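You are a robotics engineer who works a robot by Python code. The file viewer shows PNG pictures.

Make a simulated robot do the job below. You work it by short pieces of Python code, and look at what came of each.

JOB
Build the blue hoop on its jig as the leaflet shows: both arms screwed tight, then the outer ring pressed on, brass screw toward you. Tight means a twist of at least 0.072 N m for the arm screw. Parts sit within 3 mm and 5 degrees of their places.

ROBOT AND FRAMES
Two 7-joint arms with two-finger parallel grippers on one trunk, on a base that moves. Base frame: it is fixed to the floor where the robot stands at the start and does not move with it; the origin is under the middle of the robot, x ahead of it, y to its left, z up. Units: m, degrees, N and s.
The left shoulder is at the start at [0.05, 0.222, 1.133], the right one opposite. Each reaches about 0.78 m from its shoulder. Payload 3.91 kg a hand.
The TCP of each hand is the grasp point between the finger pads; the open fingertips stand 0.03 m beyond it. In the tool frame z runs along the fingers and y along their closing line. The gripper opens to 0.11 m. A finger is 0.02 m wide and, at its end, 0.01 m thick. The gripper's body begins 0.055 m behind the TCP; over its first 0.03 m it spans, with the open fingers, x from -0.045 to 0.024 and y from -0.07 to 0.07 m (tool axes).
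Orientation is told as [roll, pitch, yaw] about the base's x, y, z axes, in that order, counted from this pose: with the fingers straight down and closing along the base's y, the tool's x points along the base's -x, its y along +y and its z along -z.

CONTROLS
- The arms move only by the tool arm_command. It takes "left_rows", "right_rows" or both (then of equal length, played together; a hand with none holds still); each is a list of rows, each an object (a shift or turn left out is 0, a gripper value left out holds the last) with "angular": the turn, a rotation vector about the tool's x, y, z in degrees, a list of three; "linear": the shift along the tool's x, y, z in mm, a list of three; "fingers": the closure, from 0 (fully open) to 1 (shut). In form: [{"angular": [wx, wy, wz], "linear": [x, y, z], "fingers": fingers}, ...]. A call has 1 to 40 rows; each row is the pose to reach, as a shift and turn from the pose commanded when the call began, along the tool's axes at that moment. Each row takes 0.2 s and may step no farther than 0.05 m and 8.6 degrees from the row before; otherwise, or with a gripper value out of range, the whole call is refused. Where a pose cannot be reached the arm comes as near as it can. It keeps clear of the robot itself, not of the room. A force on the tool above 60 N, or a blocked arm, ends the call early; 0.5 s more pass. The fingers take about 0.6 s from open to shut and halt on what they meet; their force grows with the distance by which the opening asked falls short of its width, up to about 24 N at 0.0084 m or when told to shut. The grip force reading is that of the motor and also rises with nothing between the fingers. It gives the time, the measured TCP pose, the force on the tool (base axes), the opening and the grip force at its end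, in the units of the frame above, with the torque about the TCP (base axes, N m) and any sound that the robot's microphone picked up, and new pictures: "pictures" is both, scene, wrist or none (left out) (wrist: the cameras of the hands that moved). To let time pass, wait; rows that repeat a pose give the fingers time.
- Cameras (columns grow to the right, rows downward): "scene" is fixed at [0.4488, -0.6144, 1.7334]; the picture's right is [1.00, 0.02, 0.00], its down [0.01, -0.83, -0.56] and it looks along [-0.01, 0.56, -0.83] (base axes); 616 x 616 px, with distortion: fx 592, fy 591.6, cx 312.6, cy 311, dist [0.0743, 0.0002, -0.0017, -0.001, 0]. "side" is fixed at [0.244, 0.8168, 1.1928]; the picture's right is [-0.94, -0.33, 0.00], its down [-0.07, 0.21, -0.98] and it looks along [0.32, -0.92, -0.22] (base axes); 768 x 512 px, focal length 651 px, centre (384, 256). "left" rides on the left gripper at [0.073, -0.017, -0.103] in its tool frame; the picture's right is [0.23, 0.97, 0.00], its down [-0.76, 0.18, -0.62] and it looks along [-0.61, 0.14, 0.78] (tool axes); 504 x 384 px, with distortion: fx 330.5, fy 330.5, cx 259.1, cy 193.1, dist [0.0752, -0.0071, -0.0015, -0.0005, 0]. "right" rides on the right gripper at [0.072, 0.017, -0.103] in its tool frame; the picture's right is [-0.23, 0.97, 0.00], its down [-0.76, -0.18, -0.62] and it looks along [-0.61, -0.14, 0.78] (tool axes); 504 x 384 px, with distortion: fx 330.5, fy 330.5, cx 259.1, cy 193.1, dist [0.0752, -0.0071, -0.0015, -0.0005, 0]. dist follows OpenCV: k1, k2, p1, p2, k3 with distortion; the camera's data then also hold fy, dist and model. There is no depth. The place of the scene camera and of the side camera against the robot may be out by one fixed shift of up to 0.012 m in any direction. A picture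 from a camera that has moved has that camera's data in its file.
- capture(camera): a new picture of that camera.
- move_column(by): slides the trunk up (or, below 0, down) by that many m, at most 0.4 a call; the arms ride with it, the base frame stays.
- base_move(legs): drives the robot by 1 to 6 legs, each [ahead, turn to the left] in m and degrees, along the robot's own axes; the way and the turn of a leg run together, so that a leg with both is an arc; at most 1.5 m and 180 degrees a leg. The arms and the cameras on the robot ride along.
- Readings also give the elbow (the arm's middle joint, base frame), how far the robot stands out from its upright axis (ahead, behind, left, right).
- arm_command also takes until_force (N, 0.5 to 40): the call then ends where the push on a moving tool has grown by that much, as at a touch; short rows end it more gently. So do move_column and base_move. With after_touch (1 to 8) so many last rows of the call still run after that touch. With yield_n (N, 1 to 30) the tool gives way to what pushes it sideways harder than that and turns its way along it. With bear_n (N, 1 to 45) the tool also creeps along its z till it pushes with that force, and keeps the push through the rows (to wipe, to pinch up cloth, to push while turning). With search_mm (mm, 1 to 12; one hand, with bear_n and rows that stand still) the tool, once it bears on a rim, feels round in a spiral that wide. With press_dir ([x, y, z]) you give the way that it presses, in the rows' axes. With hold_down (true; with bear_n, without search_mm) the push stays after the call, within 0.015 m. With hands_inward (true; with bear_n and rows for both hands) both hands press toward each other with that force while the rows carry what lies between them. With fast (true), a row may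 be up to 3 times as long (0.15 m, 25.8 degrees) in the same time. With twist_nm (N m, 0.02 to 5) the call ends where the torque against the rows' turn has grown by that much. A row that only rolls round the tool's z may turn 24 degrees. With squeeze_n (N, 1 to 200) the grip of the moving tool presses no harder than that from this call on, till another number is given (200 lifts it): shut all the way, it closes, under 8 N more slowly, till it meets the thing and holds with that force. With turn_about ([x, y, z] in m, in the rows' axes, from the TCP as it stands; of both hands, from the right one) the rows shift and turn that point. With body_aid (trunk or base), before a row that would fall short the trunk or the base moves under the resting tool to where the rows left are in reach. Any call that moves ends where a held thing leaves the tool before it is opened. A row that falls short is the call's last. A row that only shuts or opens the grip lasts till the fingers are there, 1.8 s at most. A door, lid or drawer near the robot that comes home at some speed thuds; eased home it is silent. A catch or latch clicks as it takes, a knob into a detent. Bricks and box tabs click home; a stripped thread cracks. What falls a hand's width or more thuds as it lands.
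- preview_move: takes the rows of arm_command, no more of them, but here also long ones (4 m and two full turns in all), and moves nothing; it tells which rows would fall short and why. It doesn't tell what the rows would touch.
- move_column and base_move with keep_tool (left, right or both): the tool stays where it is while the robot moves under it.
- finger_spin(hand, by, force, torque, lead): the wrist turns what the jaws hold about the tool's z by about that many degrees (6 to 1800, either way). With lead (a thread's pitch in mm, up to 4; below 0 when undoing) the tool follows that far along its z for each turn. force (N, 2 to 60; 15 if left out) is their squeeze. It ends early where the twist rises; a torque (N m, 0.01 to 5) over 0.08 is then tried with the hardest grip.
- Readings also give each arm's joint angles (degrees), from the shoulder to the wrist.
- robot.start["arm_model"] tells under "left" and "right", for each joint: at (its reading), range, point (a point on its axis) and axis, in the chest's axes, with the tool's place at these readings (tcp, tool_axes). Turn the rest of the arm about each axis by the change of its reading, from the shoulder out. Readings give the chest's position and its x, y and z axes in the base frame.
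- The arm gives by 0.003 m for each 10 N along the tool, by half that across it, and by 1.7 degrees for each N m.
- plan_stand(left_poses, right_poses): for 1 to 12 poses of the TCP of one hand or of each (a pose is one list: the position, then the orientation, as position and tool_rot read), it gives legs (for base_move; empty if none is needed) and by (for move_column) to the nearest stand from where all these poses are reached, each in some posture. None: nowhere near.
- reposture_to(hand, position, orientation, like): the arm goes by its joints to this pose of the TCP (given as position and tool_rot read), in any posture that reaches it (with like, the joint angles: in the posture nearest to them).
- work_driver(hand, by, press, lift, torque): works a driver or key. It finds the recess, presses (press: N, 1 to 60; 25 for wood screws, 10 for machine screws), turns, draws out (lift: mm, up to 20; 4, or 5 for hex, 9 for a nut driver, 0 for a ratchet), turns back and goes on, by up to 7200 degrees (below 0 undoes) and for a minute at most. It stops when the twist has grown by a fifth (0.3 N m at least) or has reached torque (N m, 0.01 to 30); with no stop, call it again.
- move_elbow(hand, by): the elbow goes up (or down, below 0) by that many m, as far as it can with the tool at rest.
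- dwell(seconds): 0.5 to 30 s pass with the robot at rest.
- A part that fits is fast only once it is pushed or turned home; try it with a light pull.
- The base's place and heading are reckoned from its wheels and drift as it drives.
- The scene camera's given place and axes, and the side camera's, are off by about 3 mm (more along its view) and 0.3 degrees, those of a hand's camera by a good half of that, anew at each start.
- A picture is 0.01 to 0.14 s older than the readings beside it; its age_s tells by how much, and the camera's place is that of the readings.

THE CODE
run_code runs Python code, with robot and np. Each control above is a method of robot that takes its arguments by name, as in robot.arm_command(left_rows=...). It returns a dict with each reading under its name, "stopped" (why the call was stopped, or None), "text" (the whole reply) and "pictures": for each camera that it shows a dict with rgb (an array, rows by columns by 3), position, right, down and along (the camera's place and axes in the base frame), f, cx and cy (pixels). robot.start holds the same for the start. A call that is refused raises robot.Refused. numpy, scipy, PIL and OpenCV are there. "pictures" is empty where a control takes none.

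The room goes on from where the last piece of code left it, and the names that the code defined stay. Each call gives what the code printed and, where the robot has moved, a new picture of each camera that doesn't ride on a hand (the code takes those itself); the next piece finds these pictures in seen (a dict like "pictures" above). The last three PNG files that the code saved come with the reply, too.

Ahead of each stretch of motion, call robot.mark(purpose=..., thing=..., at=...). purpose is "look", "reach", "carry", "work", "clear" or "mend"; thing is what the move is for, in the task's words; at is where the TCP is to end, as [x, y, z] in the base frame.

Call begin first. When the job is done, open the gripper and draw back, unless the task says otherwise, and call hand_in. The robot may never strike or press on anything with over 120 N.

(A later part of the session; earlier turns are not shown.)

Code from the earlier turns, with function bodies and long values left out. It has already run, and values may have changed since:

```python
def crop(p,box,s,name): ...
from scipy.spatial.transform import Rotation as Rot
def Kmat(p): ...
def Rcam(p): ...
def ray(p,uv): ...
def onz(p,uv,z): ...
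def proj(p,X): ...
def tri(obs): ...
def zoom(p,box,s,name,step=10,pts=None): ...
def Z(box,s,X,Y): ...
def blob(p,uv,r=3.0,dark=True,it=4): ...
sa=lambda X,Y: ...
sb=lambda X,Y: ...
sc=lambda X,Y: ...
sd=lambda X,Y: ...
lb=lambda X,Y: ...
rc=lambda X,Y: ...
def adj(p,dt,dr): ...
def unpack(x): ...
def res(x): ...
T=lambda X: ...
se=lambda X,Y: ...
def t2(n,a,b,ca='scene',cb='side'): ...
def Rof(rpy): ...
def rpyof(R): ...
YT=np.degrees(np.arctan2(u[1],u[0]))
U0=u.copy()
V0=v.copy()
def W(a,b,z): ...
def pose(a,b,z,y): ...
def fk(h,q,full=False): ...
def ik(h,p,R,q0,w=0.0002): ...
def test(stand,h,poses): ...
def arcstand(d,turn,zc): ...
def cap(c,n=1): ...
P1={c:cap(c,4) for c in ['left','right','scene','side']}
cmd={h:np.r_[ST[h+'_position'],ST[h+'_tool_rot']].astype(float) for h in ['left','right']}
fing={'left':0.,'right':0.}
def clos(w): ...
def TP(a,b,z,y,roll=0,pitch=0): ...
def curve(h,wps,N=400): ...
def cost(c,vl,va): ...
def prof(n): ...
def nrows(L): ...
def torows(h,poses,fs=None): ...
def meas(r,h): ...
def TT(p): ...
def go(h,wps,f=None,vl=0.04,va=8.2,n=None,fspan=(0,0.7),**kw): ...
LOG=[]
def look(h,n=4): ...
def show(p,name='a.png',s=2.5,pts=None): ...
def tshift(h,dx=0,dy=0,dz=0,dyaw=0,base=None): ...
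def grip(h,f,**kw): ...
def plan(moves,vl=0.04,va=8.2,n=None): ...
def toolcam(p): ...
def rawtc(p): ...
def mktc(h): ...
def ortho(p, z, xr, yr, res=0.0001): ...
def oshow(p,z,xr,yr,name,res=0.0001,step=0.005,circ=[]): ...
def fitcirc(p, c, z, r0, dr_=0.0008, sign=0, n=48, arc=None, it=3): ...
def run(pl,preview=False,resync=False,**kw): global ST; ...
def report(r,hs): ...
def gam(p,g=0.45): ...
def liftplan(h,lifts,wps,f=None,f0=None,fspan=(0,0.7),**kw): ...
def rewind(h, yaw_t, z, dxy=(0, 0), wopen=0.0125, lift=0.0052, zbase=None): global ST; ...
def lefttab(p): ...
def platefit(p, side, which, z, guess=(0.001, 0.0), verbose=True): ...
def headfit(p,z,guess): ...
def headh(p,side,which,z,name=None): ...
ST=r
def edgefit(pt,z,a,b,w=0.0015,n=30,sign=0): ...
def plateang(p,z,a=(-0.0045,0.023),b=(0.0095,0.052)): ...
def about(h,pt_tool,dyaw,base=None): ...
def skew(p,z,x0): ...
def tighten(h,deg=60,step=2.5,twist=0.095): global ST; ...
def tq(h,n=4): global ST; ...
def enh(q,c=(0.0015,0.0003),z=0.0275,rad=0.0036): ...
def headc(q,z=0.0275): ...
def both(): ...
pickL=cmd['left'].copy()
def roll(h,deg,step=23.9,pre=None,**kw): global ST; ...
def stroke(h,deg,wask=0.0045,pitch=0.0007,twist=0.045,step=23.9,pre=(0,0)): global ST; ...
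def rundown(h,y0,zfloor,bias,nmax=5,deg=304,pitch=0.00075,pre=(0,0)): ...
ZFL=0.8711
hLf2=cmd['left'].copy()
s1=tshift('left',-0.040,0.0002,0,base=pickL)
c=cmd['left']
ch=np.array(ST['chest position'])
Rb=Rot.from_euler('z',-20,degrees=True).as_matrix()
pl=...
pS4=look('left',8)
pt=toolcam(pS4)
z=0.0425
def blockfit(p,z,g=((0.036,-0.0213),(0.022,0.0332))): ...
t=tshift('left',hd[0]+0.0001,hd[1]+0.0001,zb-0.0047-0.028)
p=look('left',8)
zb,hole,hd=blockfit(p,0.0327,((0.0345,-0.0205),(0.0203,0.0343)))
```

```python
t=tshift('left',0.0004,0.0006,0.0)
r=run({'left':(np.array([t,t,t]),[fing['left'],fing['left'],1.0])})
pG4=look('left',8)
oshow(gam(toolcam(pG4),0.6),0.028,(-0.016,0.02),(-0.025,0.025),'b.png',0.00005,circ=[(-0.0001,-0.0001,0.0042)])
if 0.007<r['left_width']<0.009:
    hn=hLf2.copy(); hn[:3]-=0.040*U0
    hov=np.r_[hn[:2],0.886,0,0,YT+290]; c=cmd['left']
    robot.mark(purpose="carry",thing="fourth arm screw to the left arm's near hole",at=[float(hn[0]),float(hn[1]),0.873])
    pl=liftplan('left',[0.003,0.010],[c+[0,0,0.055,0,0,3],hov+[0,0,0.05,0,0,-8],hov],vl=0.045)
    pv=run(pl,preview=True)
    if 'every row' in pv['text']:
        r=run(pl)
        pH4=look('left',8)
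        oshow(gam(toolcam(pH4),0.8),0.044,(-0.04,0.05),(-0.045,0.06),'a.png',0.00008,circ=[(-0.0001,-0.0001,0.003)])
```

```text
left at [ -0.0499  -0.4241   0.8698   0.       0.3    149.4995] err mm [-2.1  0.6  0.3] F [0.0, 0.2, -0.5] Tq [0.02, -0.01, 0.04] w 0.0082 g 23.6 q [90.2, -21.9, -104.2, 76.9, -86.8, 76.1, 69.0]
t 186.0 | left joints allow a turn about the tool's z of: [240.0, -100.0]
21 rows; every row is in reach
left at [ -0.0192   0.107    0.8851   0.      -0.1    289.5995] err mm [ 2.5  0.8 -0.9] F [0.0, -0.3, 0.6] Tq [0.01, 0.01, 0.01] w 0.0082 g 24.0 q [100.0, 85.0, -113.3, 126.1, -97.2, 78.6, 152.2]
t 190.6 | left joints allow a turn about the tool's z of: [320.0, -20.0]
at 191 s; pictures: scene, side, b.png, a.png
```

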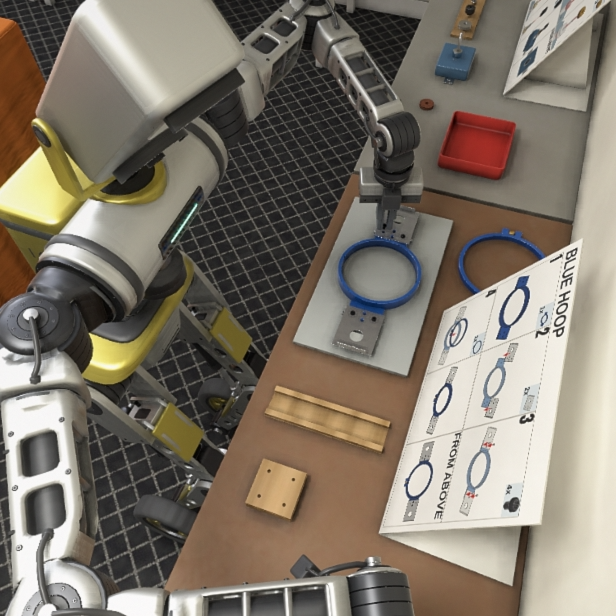

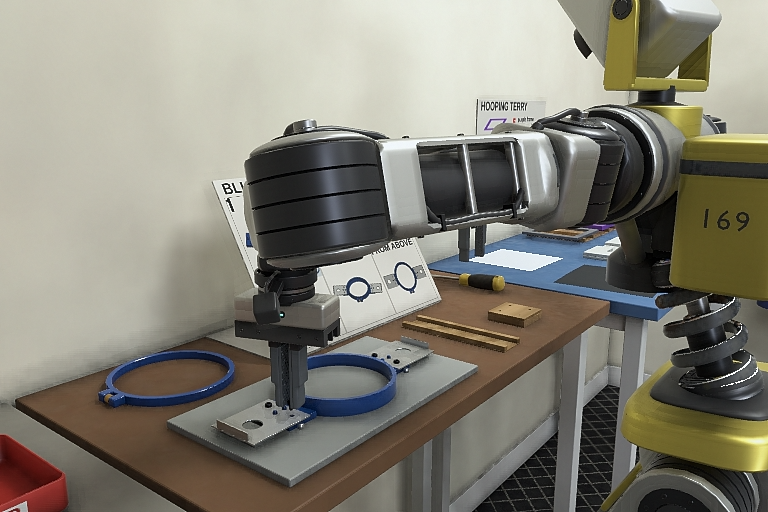

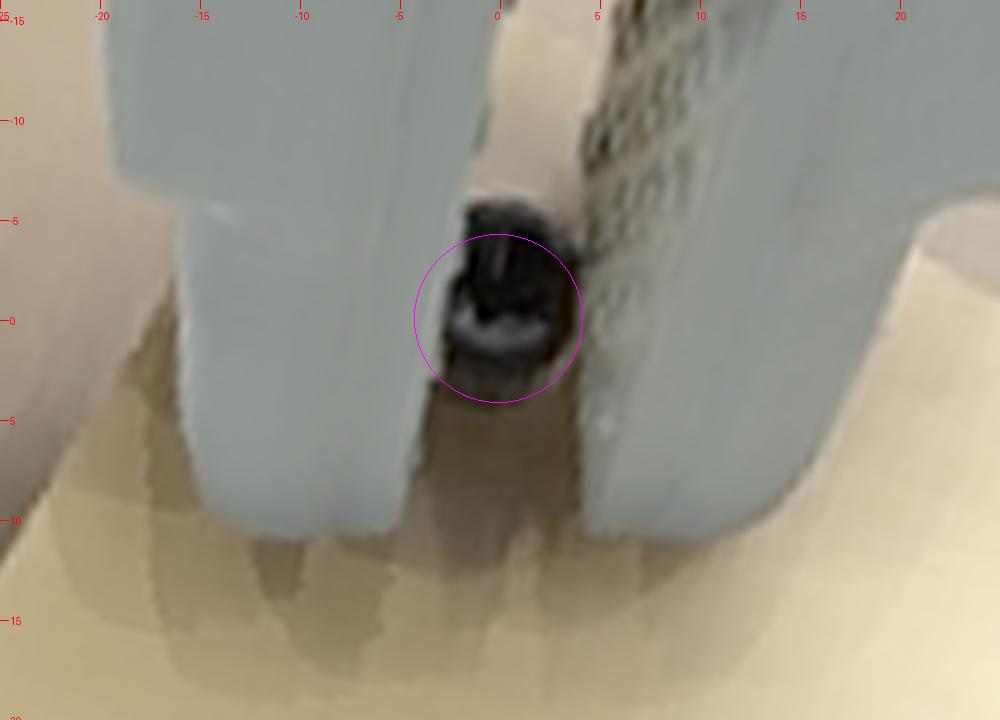

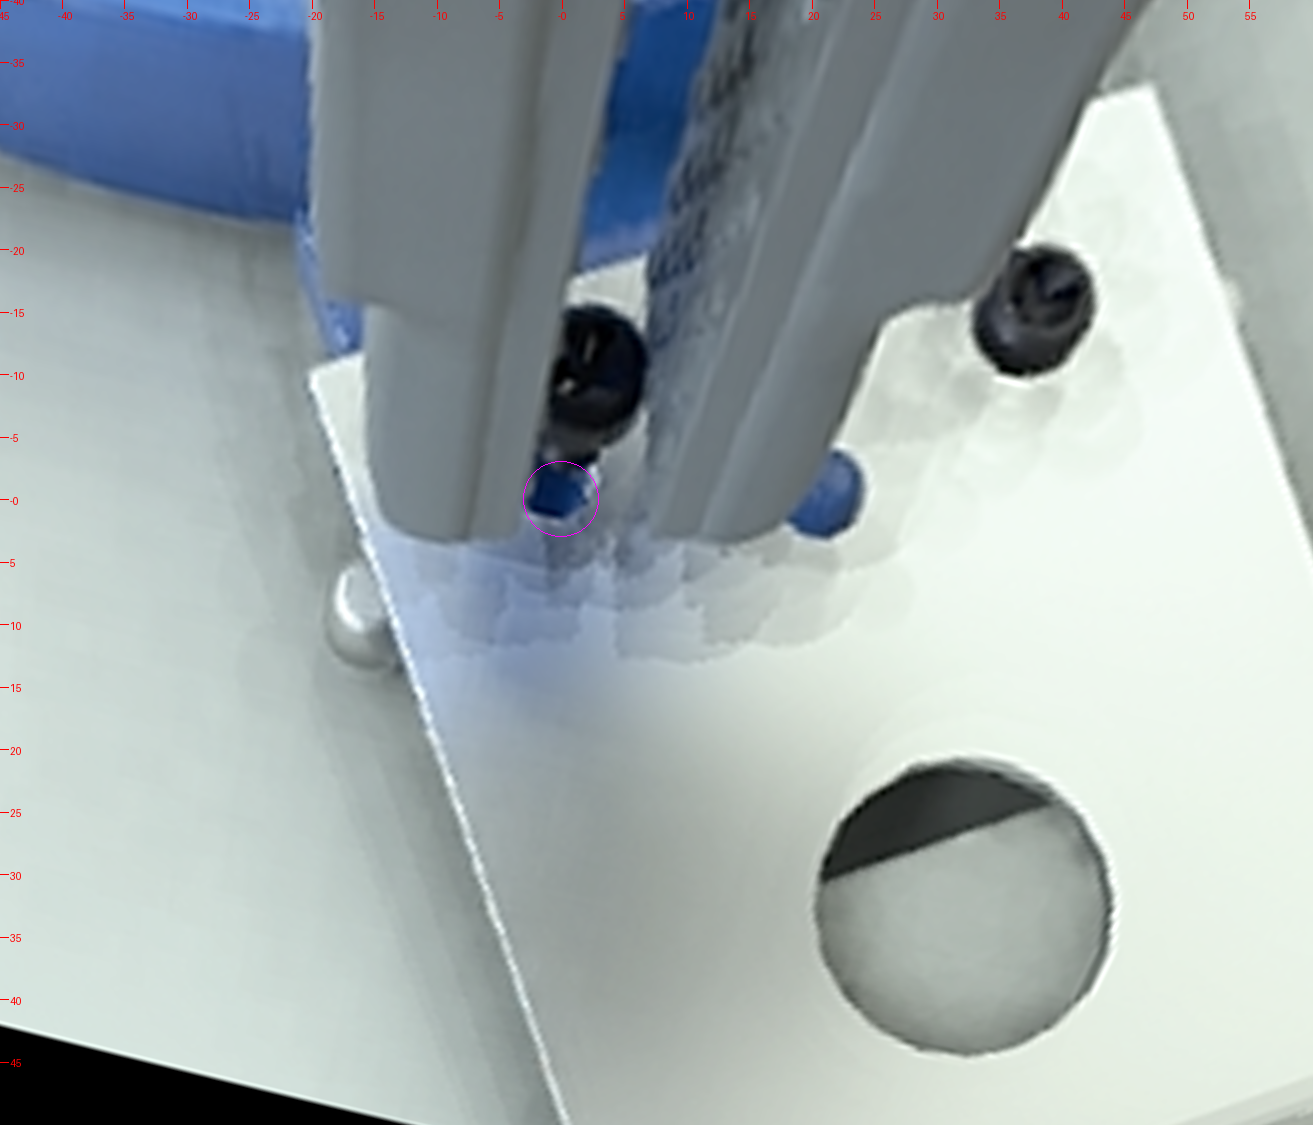

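```python
pt=toolcam(pH4); z=0.044
big=fitcirc(pt,(0.0325,0.0322),z,0.012,0.001); A,B,e=edgefit(pt,z,(0.016,-0.0112),(0.045,-0.0013)); A2,B2,e2=edgefit(pt,z,(-0.030,0.0482),(-0.002,0.0578))
d=(B-A)/np.linalg.norm(B-A); n=np.array([-d[1],d[0]]); wd=((A2+B2)/2-A)@n; print(big*1000,np.degrees(np.arctan2(d[1],d[0])),wd)
hole=big[:2]-0.043*d-0.020*n; print(hole*1000)
t=tshift('left',-0.0009,-0.0007,0.0148)
r=go('left',[t+[0,0,0.011,0,0,0],t+[0,0,0.008,0,0,0],t],vl=0.003,until_force=2.5)
p=look('left',8); z=r['left_position'][2]-0.8413
oshow(gam(toolcam(p),0.8),z,(-0.03,0.05),(-0.035,0.055),'a.png',0.00007,circ=[(-0.0001,-0.0001,0.003)])
```

```text
[32.6095 32.0812 11.8734  0.0522] 18.916513268513423 0.0716010710233914
[-1.5843 -0.7788]
left at [ -0.0206   0.1065   0.8727   0.1     -0.2    289.3995] err mm [ 1.7  1.6 -0. ] F [0.4, -0.1, 0.4] Tq [0.02, -0.08, -0.02] w 0.0082 g 24.4 q [98.2, 84.3, -114.1, 125.7, -98.8, 76.4, 152.8]
t 192.6 | left joints allow a turn about the tool's z of: [320.0, -10.0] / stopped in row 7 (left hand): the force on the tool changed by as much as was asked; the commanded pose now lies on the row's line, as far along as the tool got
at 193 s; pictures: scene, side, a.png
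```

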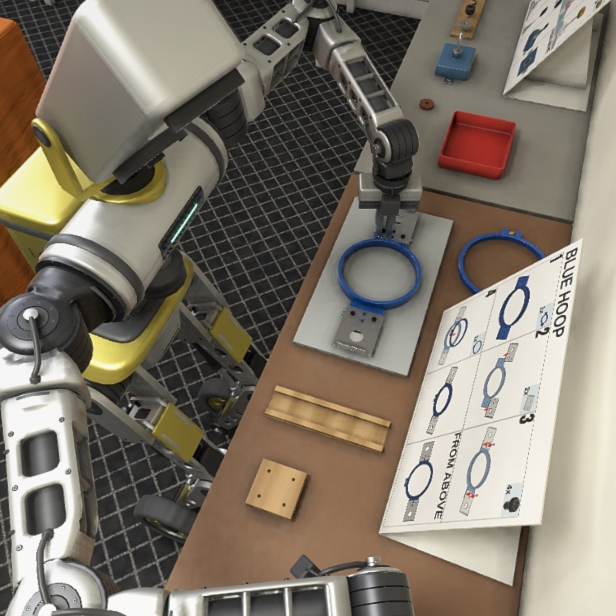

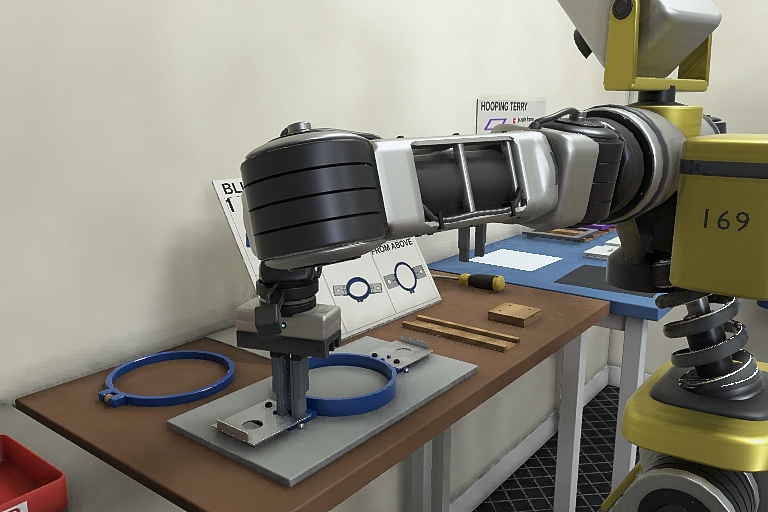

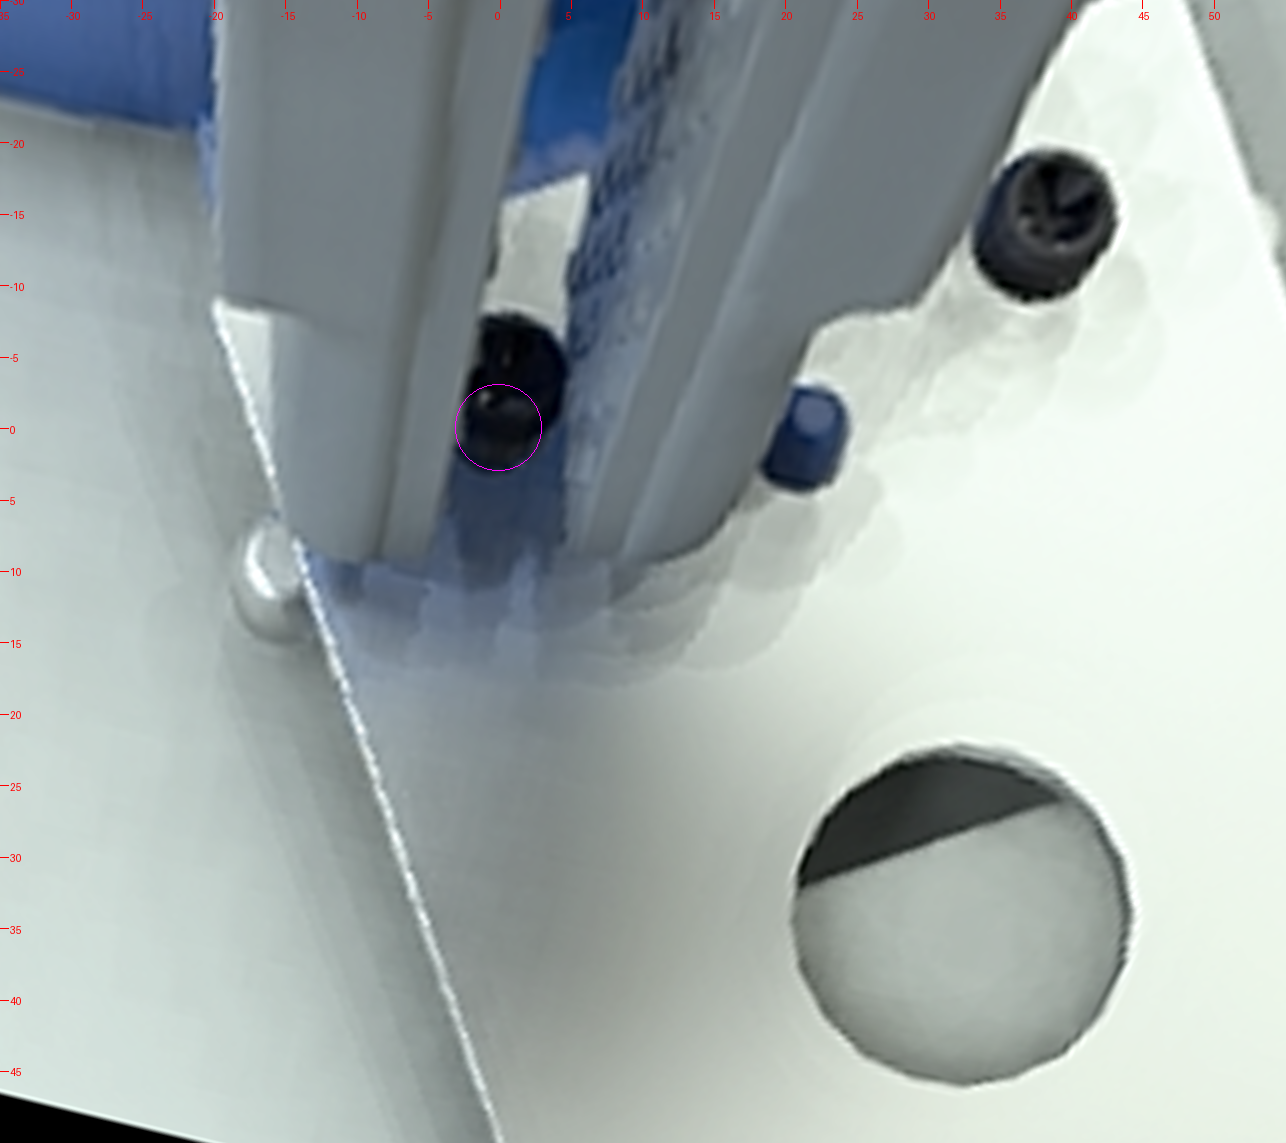

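```python
robot.mark(purpose="work",thing="turn the fourth arm screw in",at=[float(cmd['left'][0]),float(cmd['left'][1]),0.872])
r=roll('left',304,bear_n=2.5,twist_nm=0.05)
bias=[r['left_position'][2]-cmd['left'][2]-0.0003*r['left_force'][2]]
def nearfit(p,z):
    pt=toolcam(p); a=np.radians(p['meas'][5]-YT-270.7); d=np.array([np.cos(a),np.sin(a)]); n=np.array([-d[1],d[0]])
    big=fitcirc(pt,0.043*d+0.020*n,z,0.012,0.0015); hole=big[:2]-0.043*d-0.020*n
    e=headfit(p,z,(hole[0]-0.002,hole[1])); print('big r',big[2]*1000,'hole',hole*1000,'head edges rel.',(e-hole[0])*1000); return hole
if not r['stopped']:
    r=rewind('left',292,0.8733,zbase=ZFL); bias.append(r['left_position'][2]-cmd['left'][2])
    p=look('left',8); z=cmd['left'][2]+np.mean(bias)-ZFL+0.0298
    hole=nearfit(p,z)
    oshow(gam(toolcam(p),0.8),z,(-0.03,0.05),(-0.035,0.055),'a.png',0.00007,circ=[(-0.0001,-0.0001,0.003)])
```

```text
left at [ -0.0207   0.1047   0.8717  -0.1     -0.2    -14.3005] err mm [1.1 0.  0.9] F [0.6, -0.4, 3.0] Tq [0.02, -0.01, -0.02] w 0.0082 g 24.1 q [83.4, 84.6, -98.8, 125.7, -99.6, 77.8, -151.1]
t 196.1 | left joints allow a turn about the tool's z of: [20.0, -320.0]
left at [ -0.0193   0.1041   0.8737   0.      -0.2    291.7995] err mm [ 2.2 -1.1  0.4] F [-0.8, 0.2, -0.1] Tq [0.02, 0.02, 0.0] w 0.0128 g 0.1 q [78.1, 84.7, -93.4, 125.7, -99.9, 78.1, 155.0]
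t 200.0 | left joints allow a turn about the tool's z of: [320.0, -10.0]
big r 11.828715730576471 hole [ 0.3432 -0.1352] head edges rel. [-7.3  3.3]
at 200 s; pictures: scene, side, a.png
```

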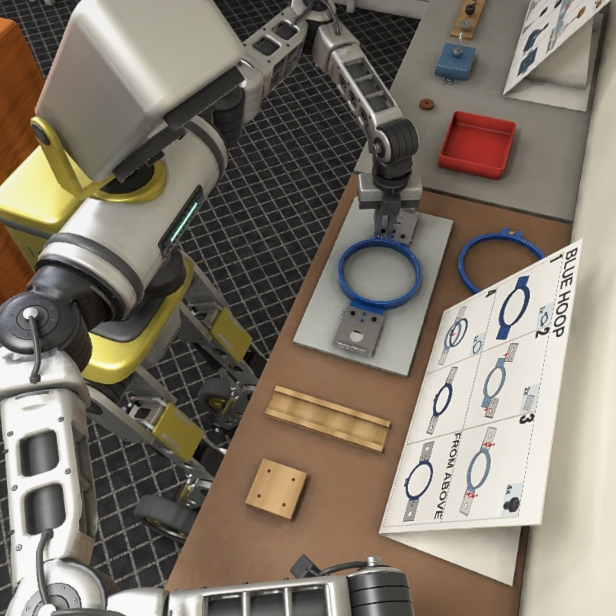

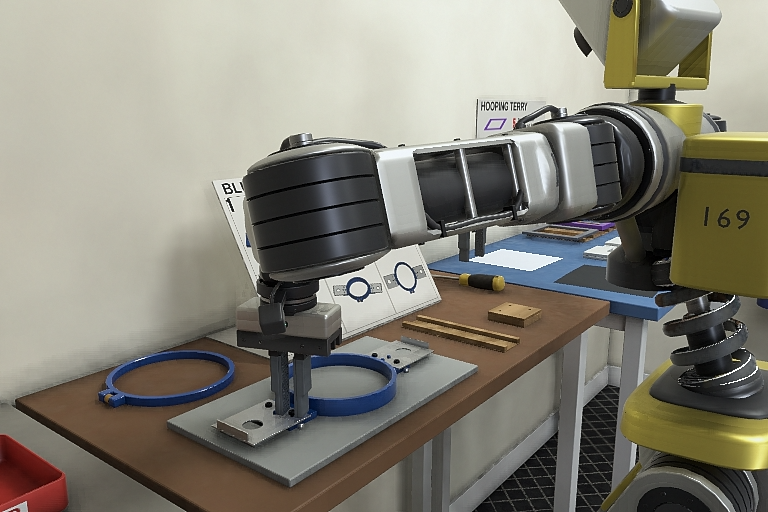

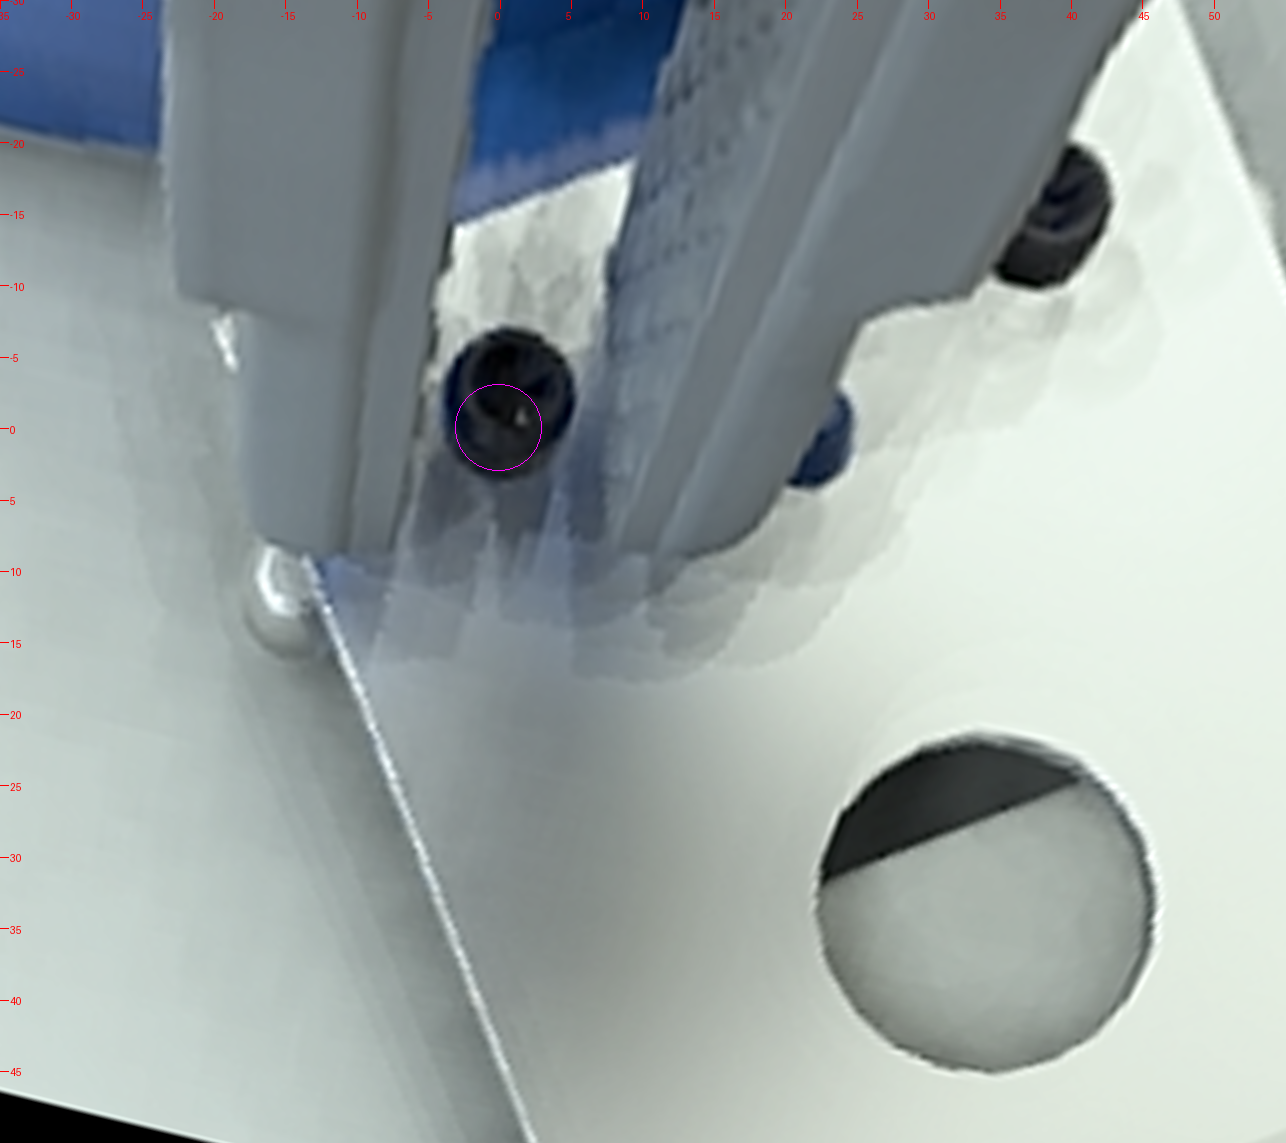

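```python
r=rundown('left',292,ZFL,bias,nmax=4,pre=(0.0002,0.0003))
oshow(gam(toolcam(LOG[-1]),0.8),0.0315,(-0.03,0.05),(-0.035,0.055),'a.png',0.00007,circ=[(-0.0001,-0.0001,0.003)])
sc8=cap('scene',8); zoom(sc8,(330,185,440,370),6,'b.png')
```

```text
left at [ -0.021    0.1042   0.8728  -0.1     -0.2    -12.8005] err mm [ 0.3 -0.6  0.1] F [2.7, -1.5, 0.6] Tq [-0.04, -0.08, 0.03] w 0.0082 g 10.8 q [74.8, 84.6, -90.2, 125.7, -100.3, 78.2, -149.7]
t 203.8 | left joints allow a turn about the tool's z of: [20.0, -320.0]
turned 304
left at [ -0.0211   0.1042   0.8728  -0.2      0.     291.6995] err mm [ 0.2 -0.6  0.1] F [0.4, 0.4, -0.5] Tq [0.0, 0.0, 0.02] w 0.0122 g 0.0 q [64.6, 84.3, -79.9, 125.4, -100.8, 79.1, 154.6]
t 207.6 | left joints allow a turn about the tool's z of: [320.0, -10.0]
   head edges [-6.3  4.3] bias 0.12
left at [ -0.0208   0.1042   0.8726  -0.2      0.     -12.3005] err mm [ 0.5 -0.7  0.6] F [0.5, -1.0, 1.0] Tq [-0.03, -0.06, 0.01] w 0.0079 g 16.5 q [63.0, 84.2, -78.6, 125.1, -100.9, 78.9, -149.5]
t 211.1 | left joints allow a turn about the tool's z of: [20.0, -320.0]
turned 304
left at [ -0.0212   0.1041   0.8723   0.3     -0.1    291.5995] err mm [ 0.1 -0.6 -0. ] F [0.4, -0.2, -0.4] Tq [-0.02, -0.01, -0.01] w 0.0129 g 0.0 q [53.3, 83.9, -69.0, 125.4, -102.3, 79.5, 154.6]
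t 214.7 | left joints allow a turn about the tool's z of: [320.0, -10.0]
   head edges [-6.4  4.2] bias 0.12
left at [ -0.0214   0.1045   0.8725   0.      -0.4    -12.4005] err mm [-0.  -0.2  0.8] F [2.4, 1.0, -0.5] Tq [0.01, -0.06, 0.0] w 0.0077 g 17.9 q [52.1, 83.9, -68.1, 125.4, -102.6, 79.0, -149.4]
t 218.2 | left joints allow a turn about the tool's z of: [20.0, -320.0]
turned 304
left at [ -0.0212   0.1042   0.8731   0.2      0.2    291.7995] err mm [ 0.1 -0.5  0.8] F [-0.6, 0.0, 0.1] Tq [0.01, 0.02, 0.0] w 0.0127 g 0.1 q [47.4, 83.4, -62.9, 125.2, -102.8, 80.1, 154.5]
t 222.0 | left joints allow a turn about the tool's z of: [320.0, -10.0]
   head edges [-5.9  4.5] bias 0.31
left at [-0.0222  0.1054  0.8716 -0.5     0.     49.0995] err mm [-0.5  0.9 -0.2] F [-0.4, -0.8, 1.2] Tq [-0.04, -0.04, 0.0] w 0.0081 g 18.6 q [49.5, 83.8, -65.4, 125.2, -102.5, 79.1, -88.3]
t 225.3 | left joints allow a turn about the tool's z of: [80.0, -260.0] / stopped in row 13 (left hand): the torque grew by the amount asked; the commanded pose is now the measured one
turned 242.7
total 1154.7005065248431
at 225 s; pictures: scene, side, a.png, b.png
```

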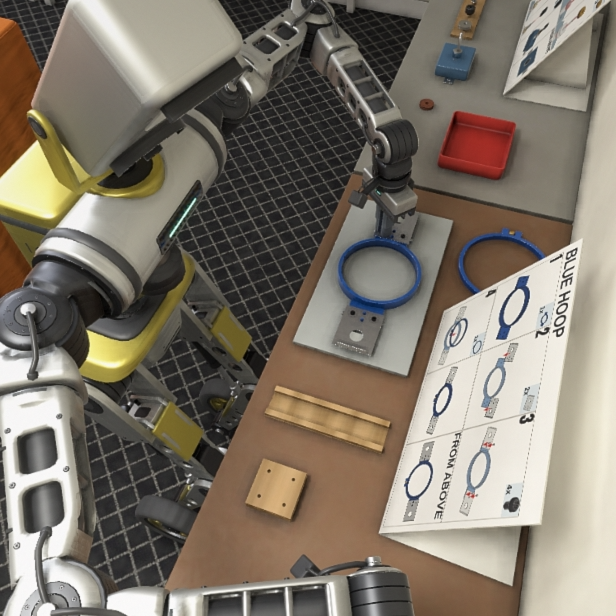

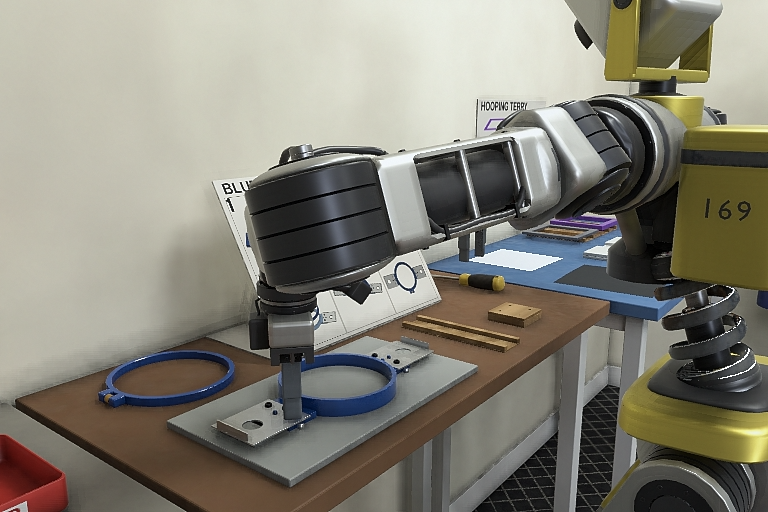

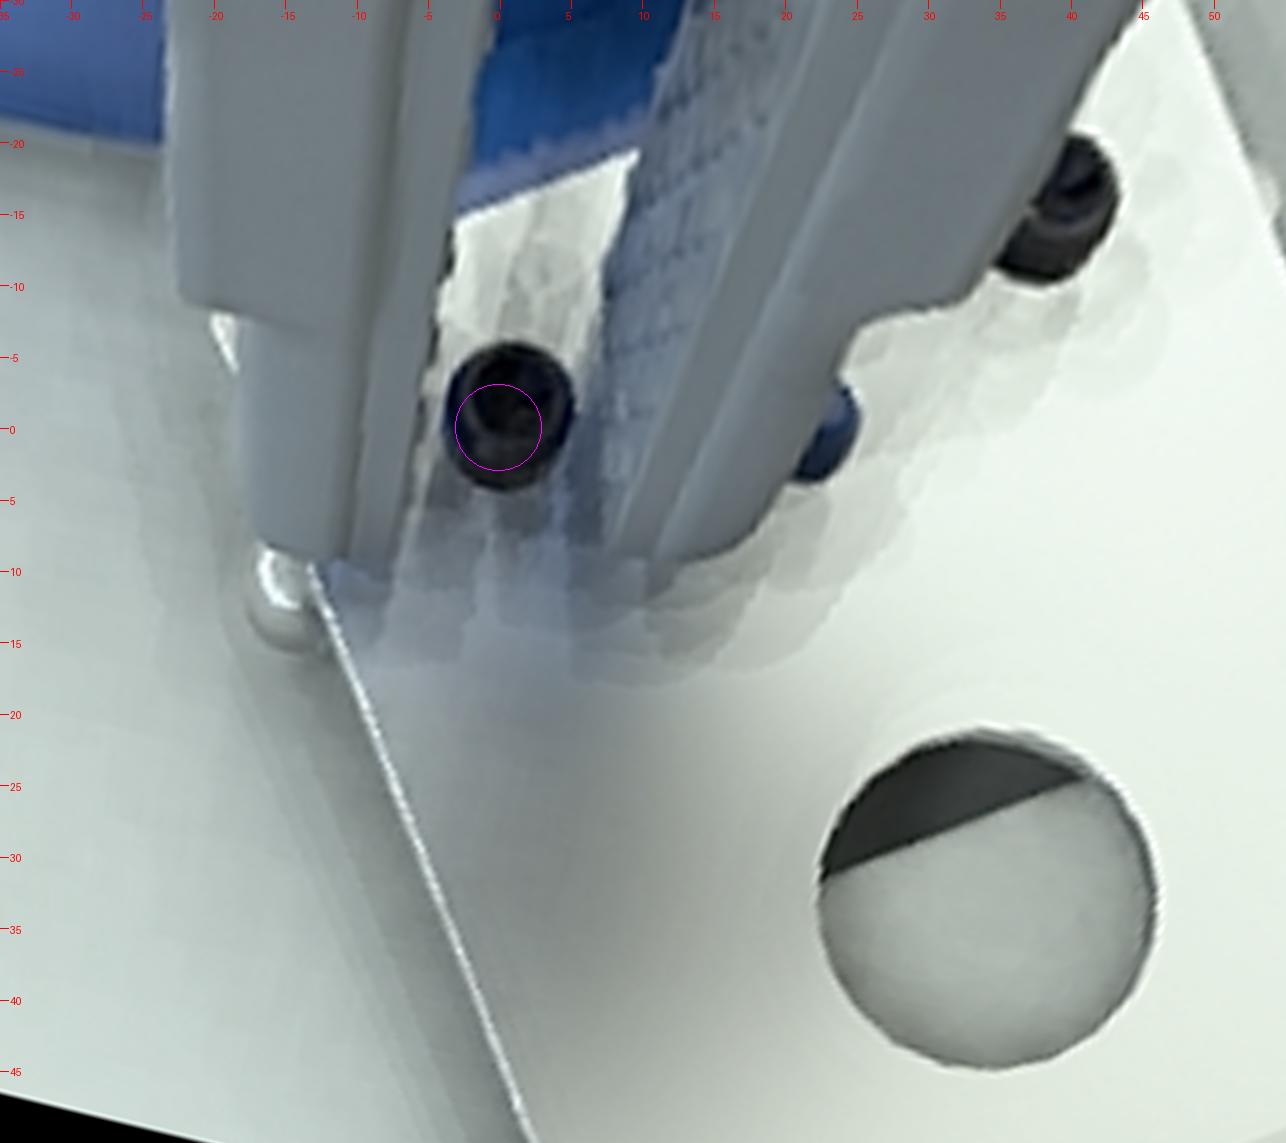

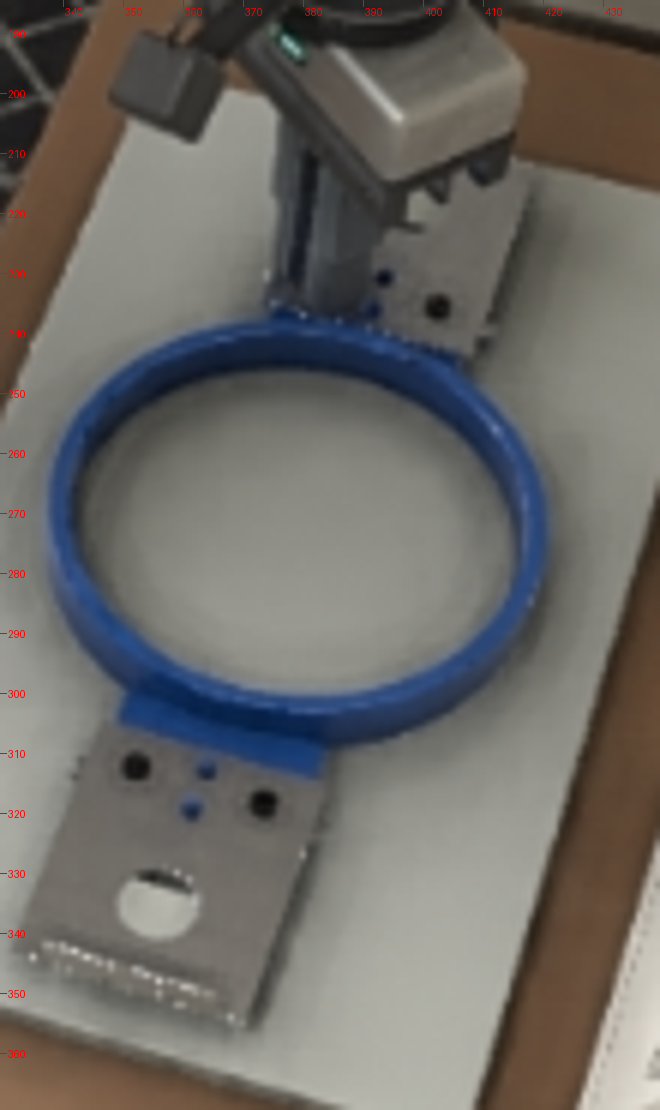

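```python
hLn2=meas(ST,'left')
pDr=look('right',8); print(TT(pDr['meas']))
pt=toolcam(pDr); z=pDr['meas'][2]-0.835
oshow(pt,z,(-0.13,0.07),(-0.05,0.05),'a.png',0.00016,0.01)
# the whole driver from the earlier, higher picture, in table axes
def tablecam(p):
    q=dict(p); M=np.array([U0,V0,[0,0,1]]); q['position']=T(np.array(p['position']))
    for k in ['right','down','along']: q[k]=M@p[k]
    return q
oshow(tablecam(P1['right']),0.835,(0.05,0.26),(-0.64,-0.54),'b.png',0.00017,0.01)
```

```text
[ 0.146  -0.589   0.9105  0.1     0.3     0.7995]
at 225 s; pictures: a.png, b.png
```

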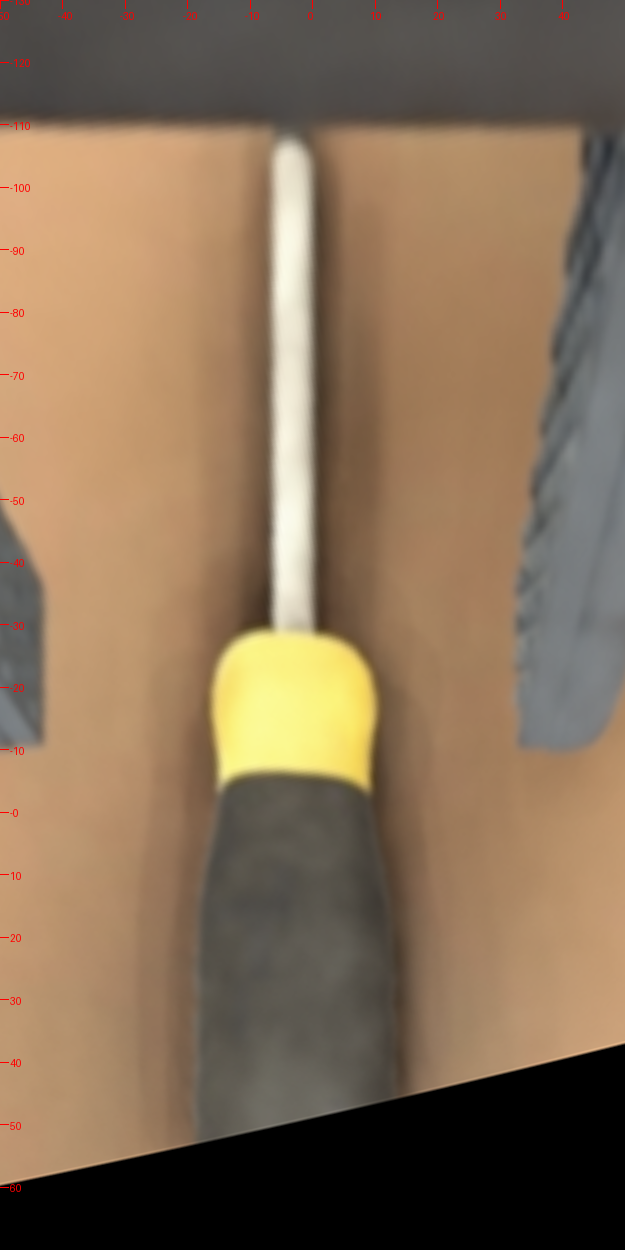

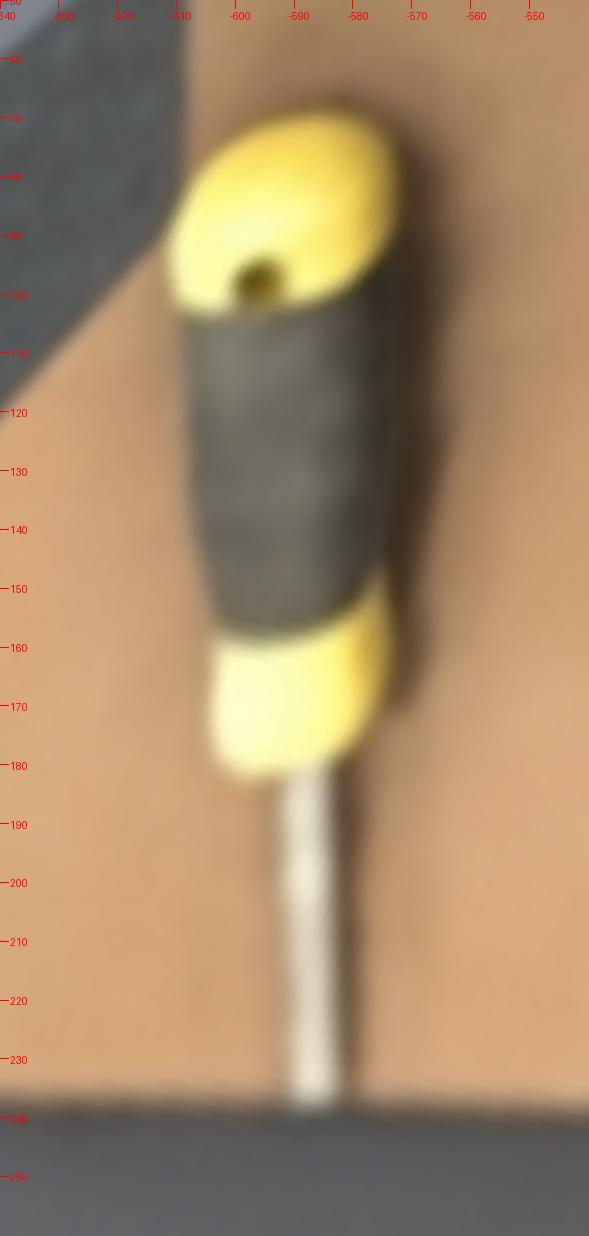

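```python
cmd['left']=np.r_[hLn2[:3],-0.2,0.0,hLn2[5]+0.2]
gR=tshift('right',-0.0084,-0.00325,0.056,base=pDr['meas']); gR[3:5]=0; gR[5]=pDr['meas'][5]+0.1; print(TT(gR))
HR=TP(0.02,-0.27,1.0,-90,0,45)
def leftfor(HR,back=0.0):
    Rr=Rof(HR[3:]); ax=HR[:3]+Rr@np.array([0,0,0.0185]); p=ax+Rr[:,0]*(0.049+back)
    return np.r_[p,45,0,YT+180]
HL=leftfor(HR); HL0=leftfor(HR,0.08); print(TT(HL),Rof(HL[3:])[:,2],-Rof(HR[3:])[:,0])
ch=np.array(ST['chest position']); Rb=Rot.from_euler('z',-20,degrees=True).as_matrix()
for h,ps in [('right',gR),('right',HR),('left',HL0),('left',HL)]:
    q,e,ea=ik(h,Rb.T@(ps[:3]-ch),Rb.T@Rof(ps[3:]),np.array(ST[h+'_joint angles'])*[1,1,1,1,1,1,0]+[0,0,0,0,0,0,-100 if ps is gR else 30]); print(h,np.round(q),round(e,2),fk(h,q,True)[2][3])
cL=cmd['left']; cRr=cmd['right']
pl=plan({'left':dict(wps=[cL+[0,0,0.1,0,0,10],HL0,HL0,HL]),'right':dict(wps=[cRr+[0,0,0.06,0,0,0],HR,HR,HR])},vl=0.05,va=8.5)
run(pl,preview=True);
```

```text
[ 0.1542 -0.592   0.8545  0.      0.      0.8995]
[  0.02    -0.2223   1.0216  45.       0.     180.    ] [-0.229  -0.669  -0.7071] [-0.229  -0.669  -0.7071]
right [  76.   53.  -88.   77.  -96.   80. -158.] 0.01 [ 0.24   -0.4475 -0.046 ]
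right [ 70.  46. -69. 121. -82.  60. -23.] 0.0 [ 0.2576 -0.4249 -0.0691]
left [ 71.  51. -53. 122. -73.  73.  70.] 0.01 [ 0.2445  0.4418 -0.0539]
left [ 64.  40. -58. 122. -88.  69.  75.] 0.01 [ 0.268   0.4027 -0.0942]
20 rows; every row is in reach
at 225 s; pictures: scene, side
```

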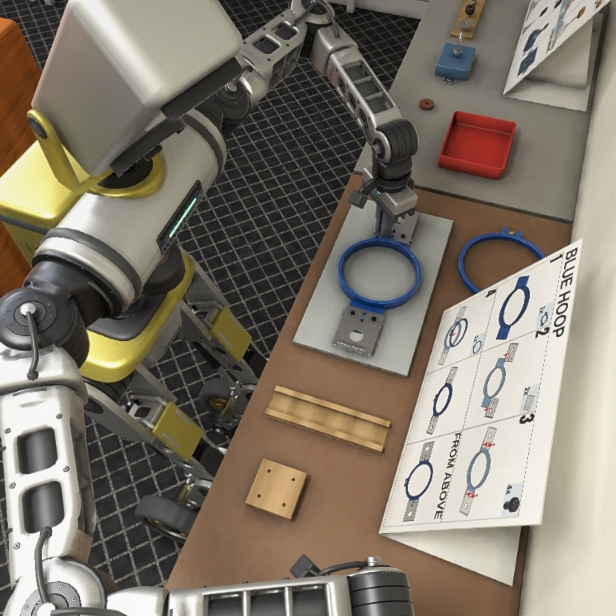

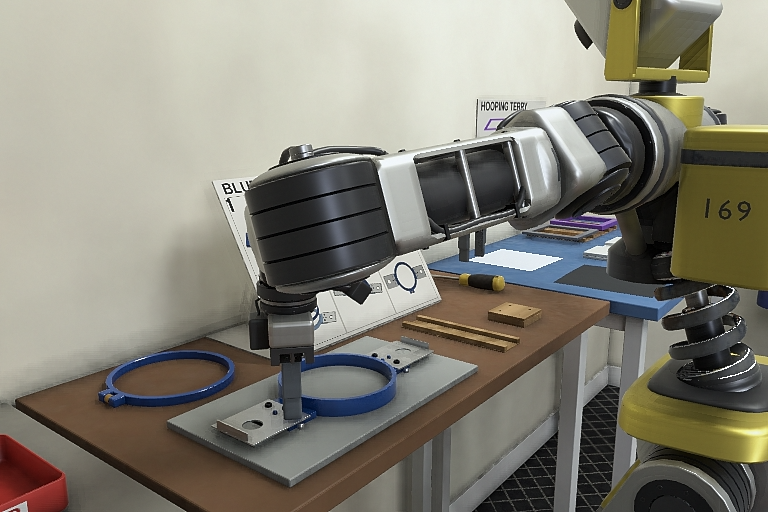

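```python
robot.mark(purpose="reach",thing="screwdriver",at=[float(x) for x in gR[:3]])
pl=plan({'right':dict(wps=[gR+[0,0,0.03,0,0,0],gR],f=clos(0.046))},vl=0.015)
n=len(pl['right'][0]); cL=cmd['left'].copy()
pl['left']=(np.array([cL+[0,0,z,0,0,0] for z in np.r_[0,0,np.linspace(0.003,0.016,n-2)]]),[clos(0.015)]*n)
r=run(pl)
pD0=look('right',4)
r=grip('right',1.0)
gRm=meas(r,'right'); gRc=cmd['right'].copy()
pD1=look('right',8); show(pD1,'a.png',2.5)
pLv=look('left',8); show(pLv,'b.png',2.5)
```

```text
right at [ 0.1543 -0.5917  0.8554 -0.2     0.      0.7995] err mm [0.2 0.2 0.9] F [-0.4, 0.9, 0.0] Tq [0.02, -0.02, 0.0] w 0.0467 g 0.1 q [75.2, 52.8, -85.9, 76.5, -97.0, 80.5, -157.9]
left at [-0.0204  0.1057  0.8876 -0.5     0.     49.0995] err mm [ 1.8 -0.3 -0. ] F [0.3, 0.5, -0.4] Tq [-0.04, -0.02, 0.05] w 0.0148 g 0.0 q [51.0, 84.5, -63.9, 125.9, -100.4, 81.3, -88.6]
t 227.1 | left joints allow a turn about the tool's z of: [80.0, -260.0] / right joints allow a turn about the tool's z of: [330.0, -10.0]
right at [ 0.1542 -0.5918  0.8552 -0.2    -0.1     0.7995] err mm [0.1 0.2 0.7] F [-0.4, 0.3, -0.4] Tq [0.03, -0.03, 0.0] w 0.0267 g 23.8 q [75.2, 52.8, -85.9, 76.5, -97.0, 80.5, -157.9]
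t 227.7 | right joints allow a turn about the tool's z of: [330.0, -10.0]
at 228 s; pictures: scene, side, a.png, b.png
```

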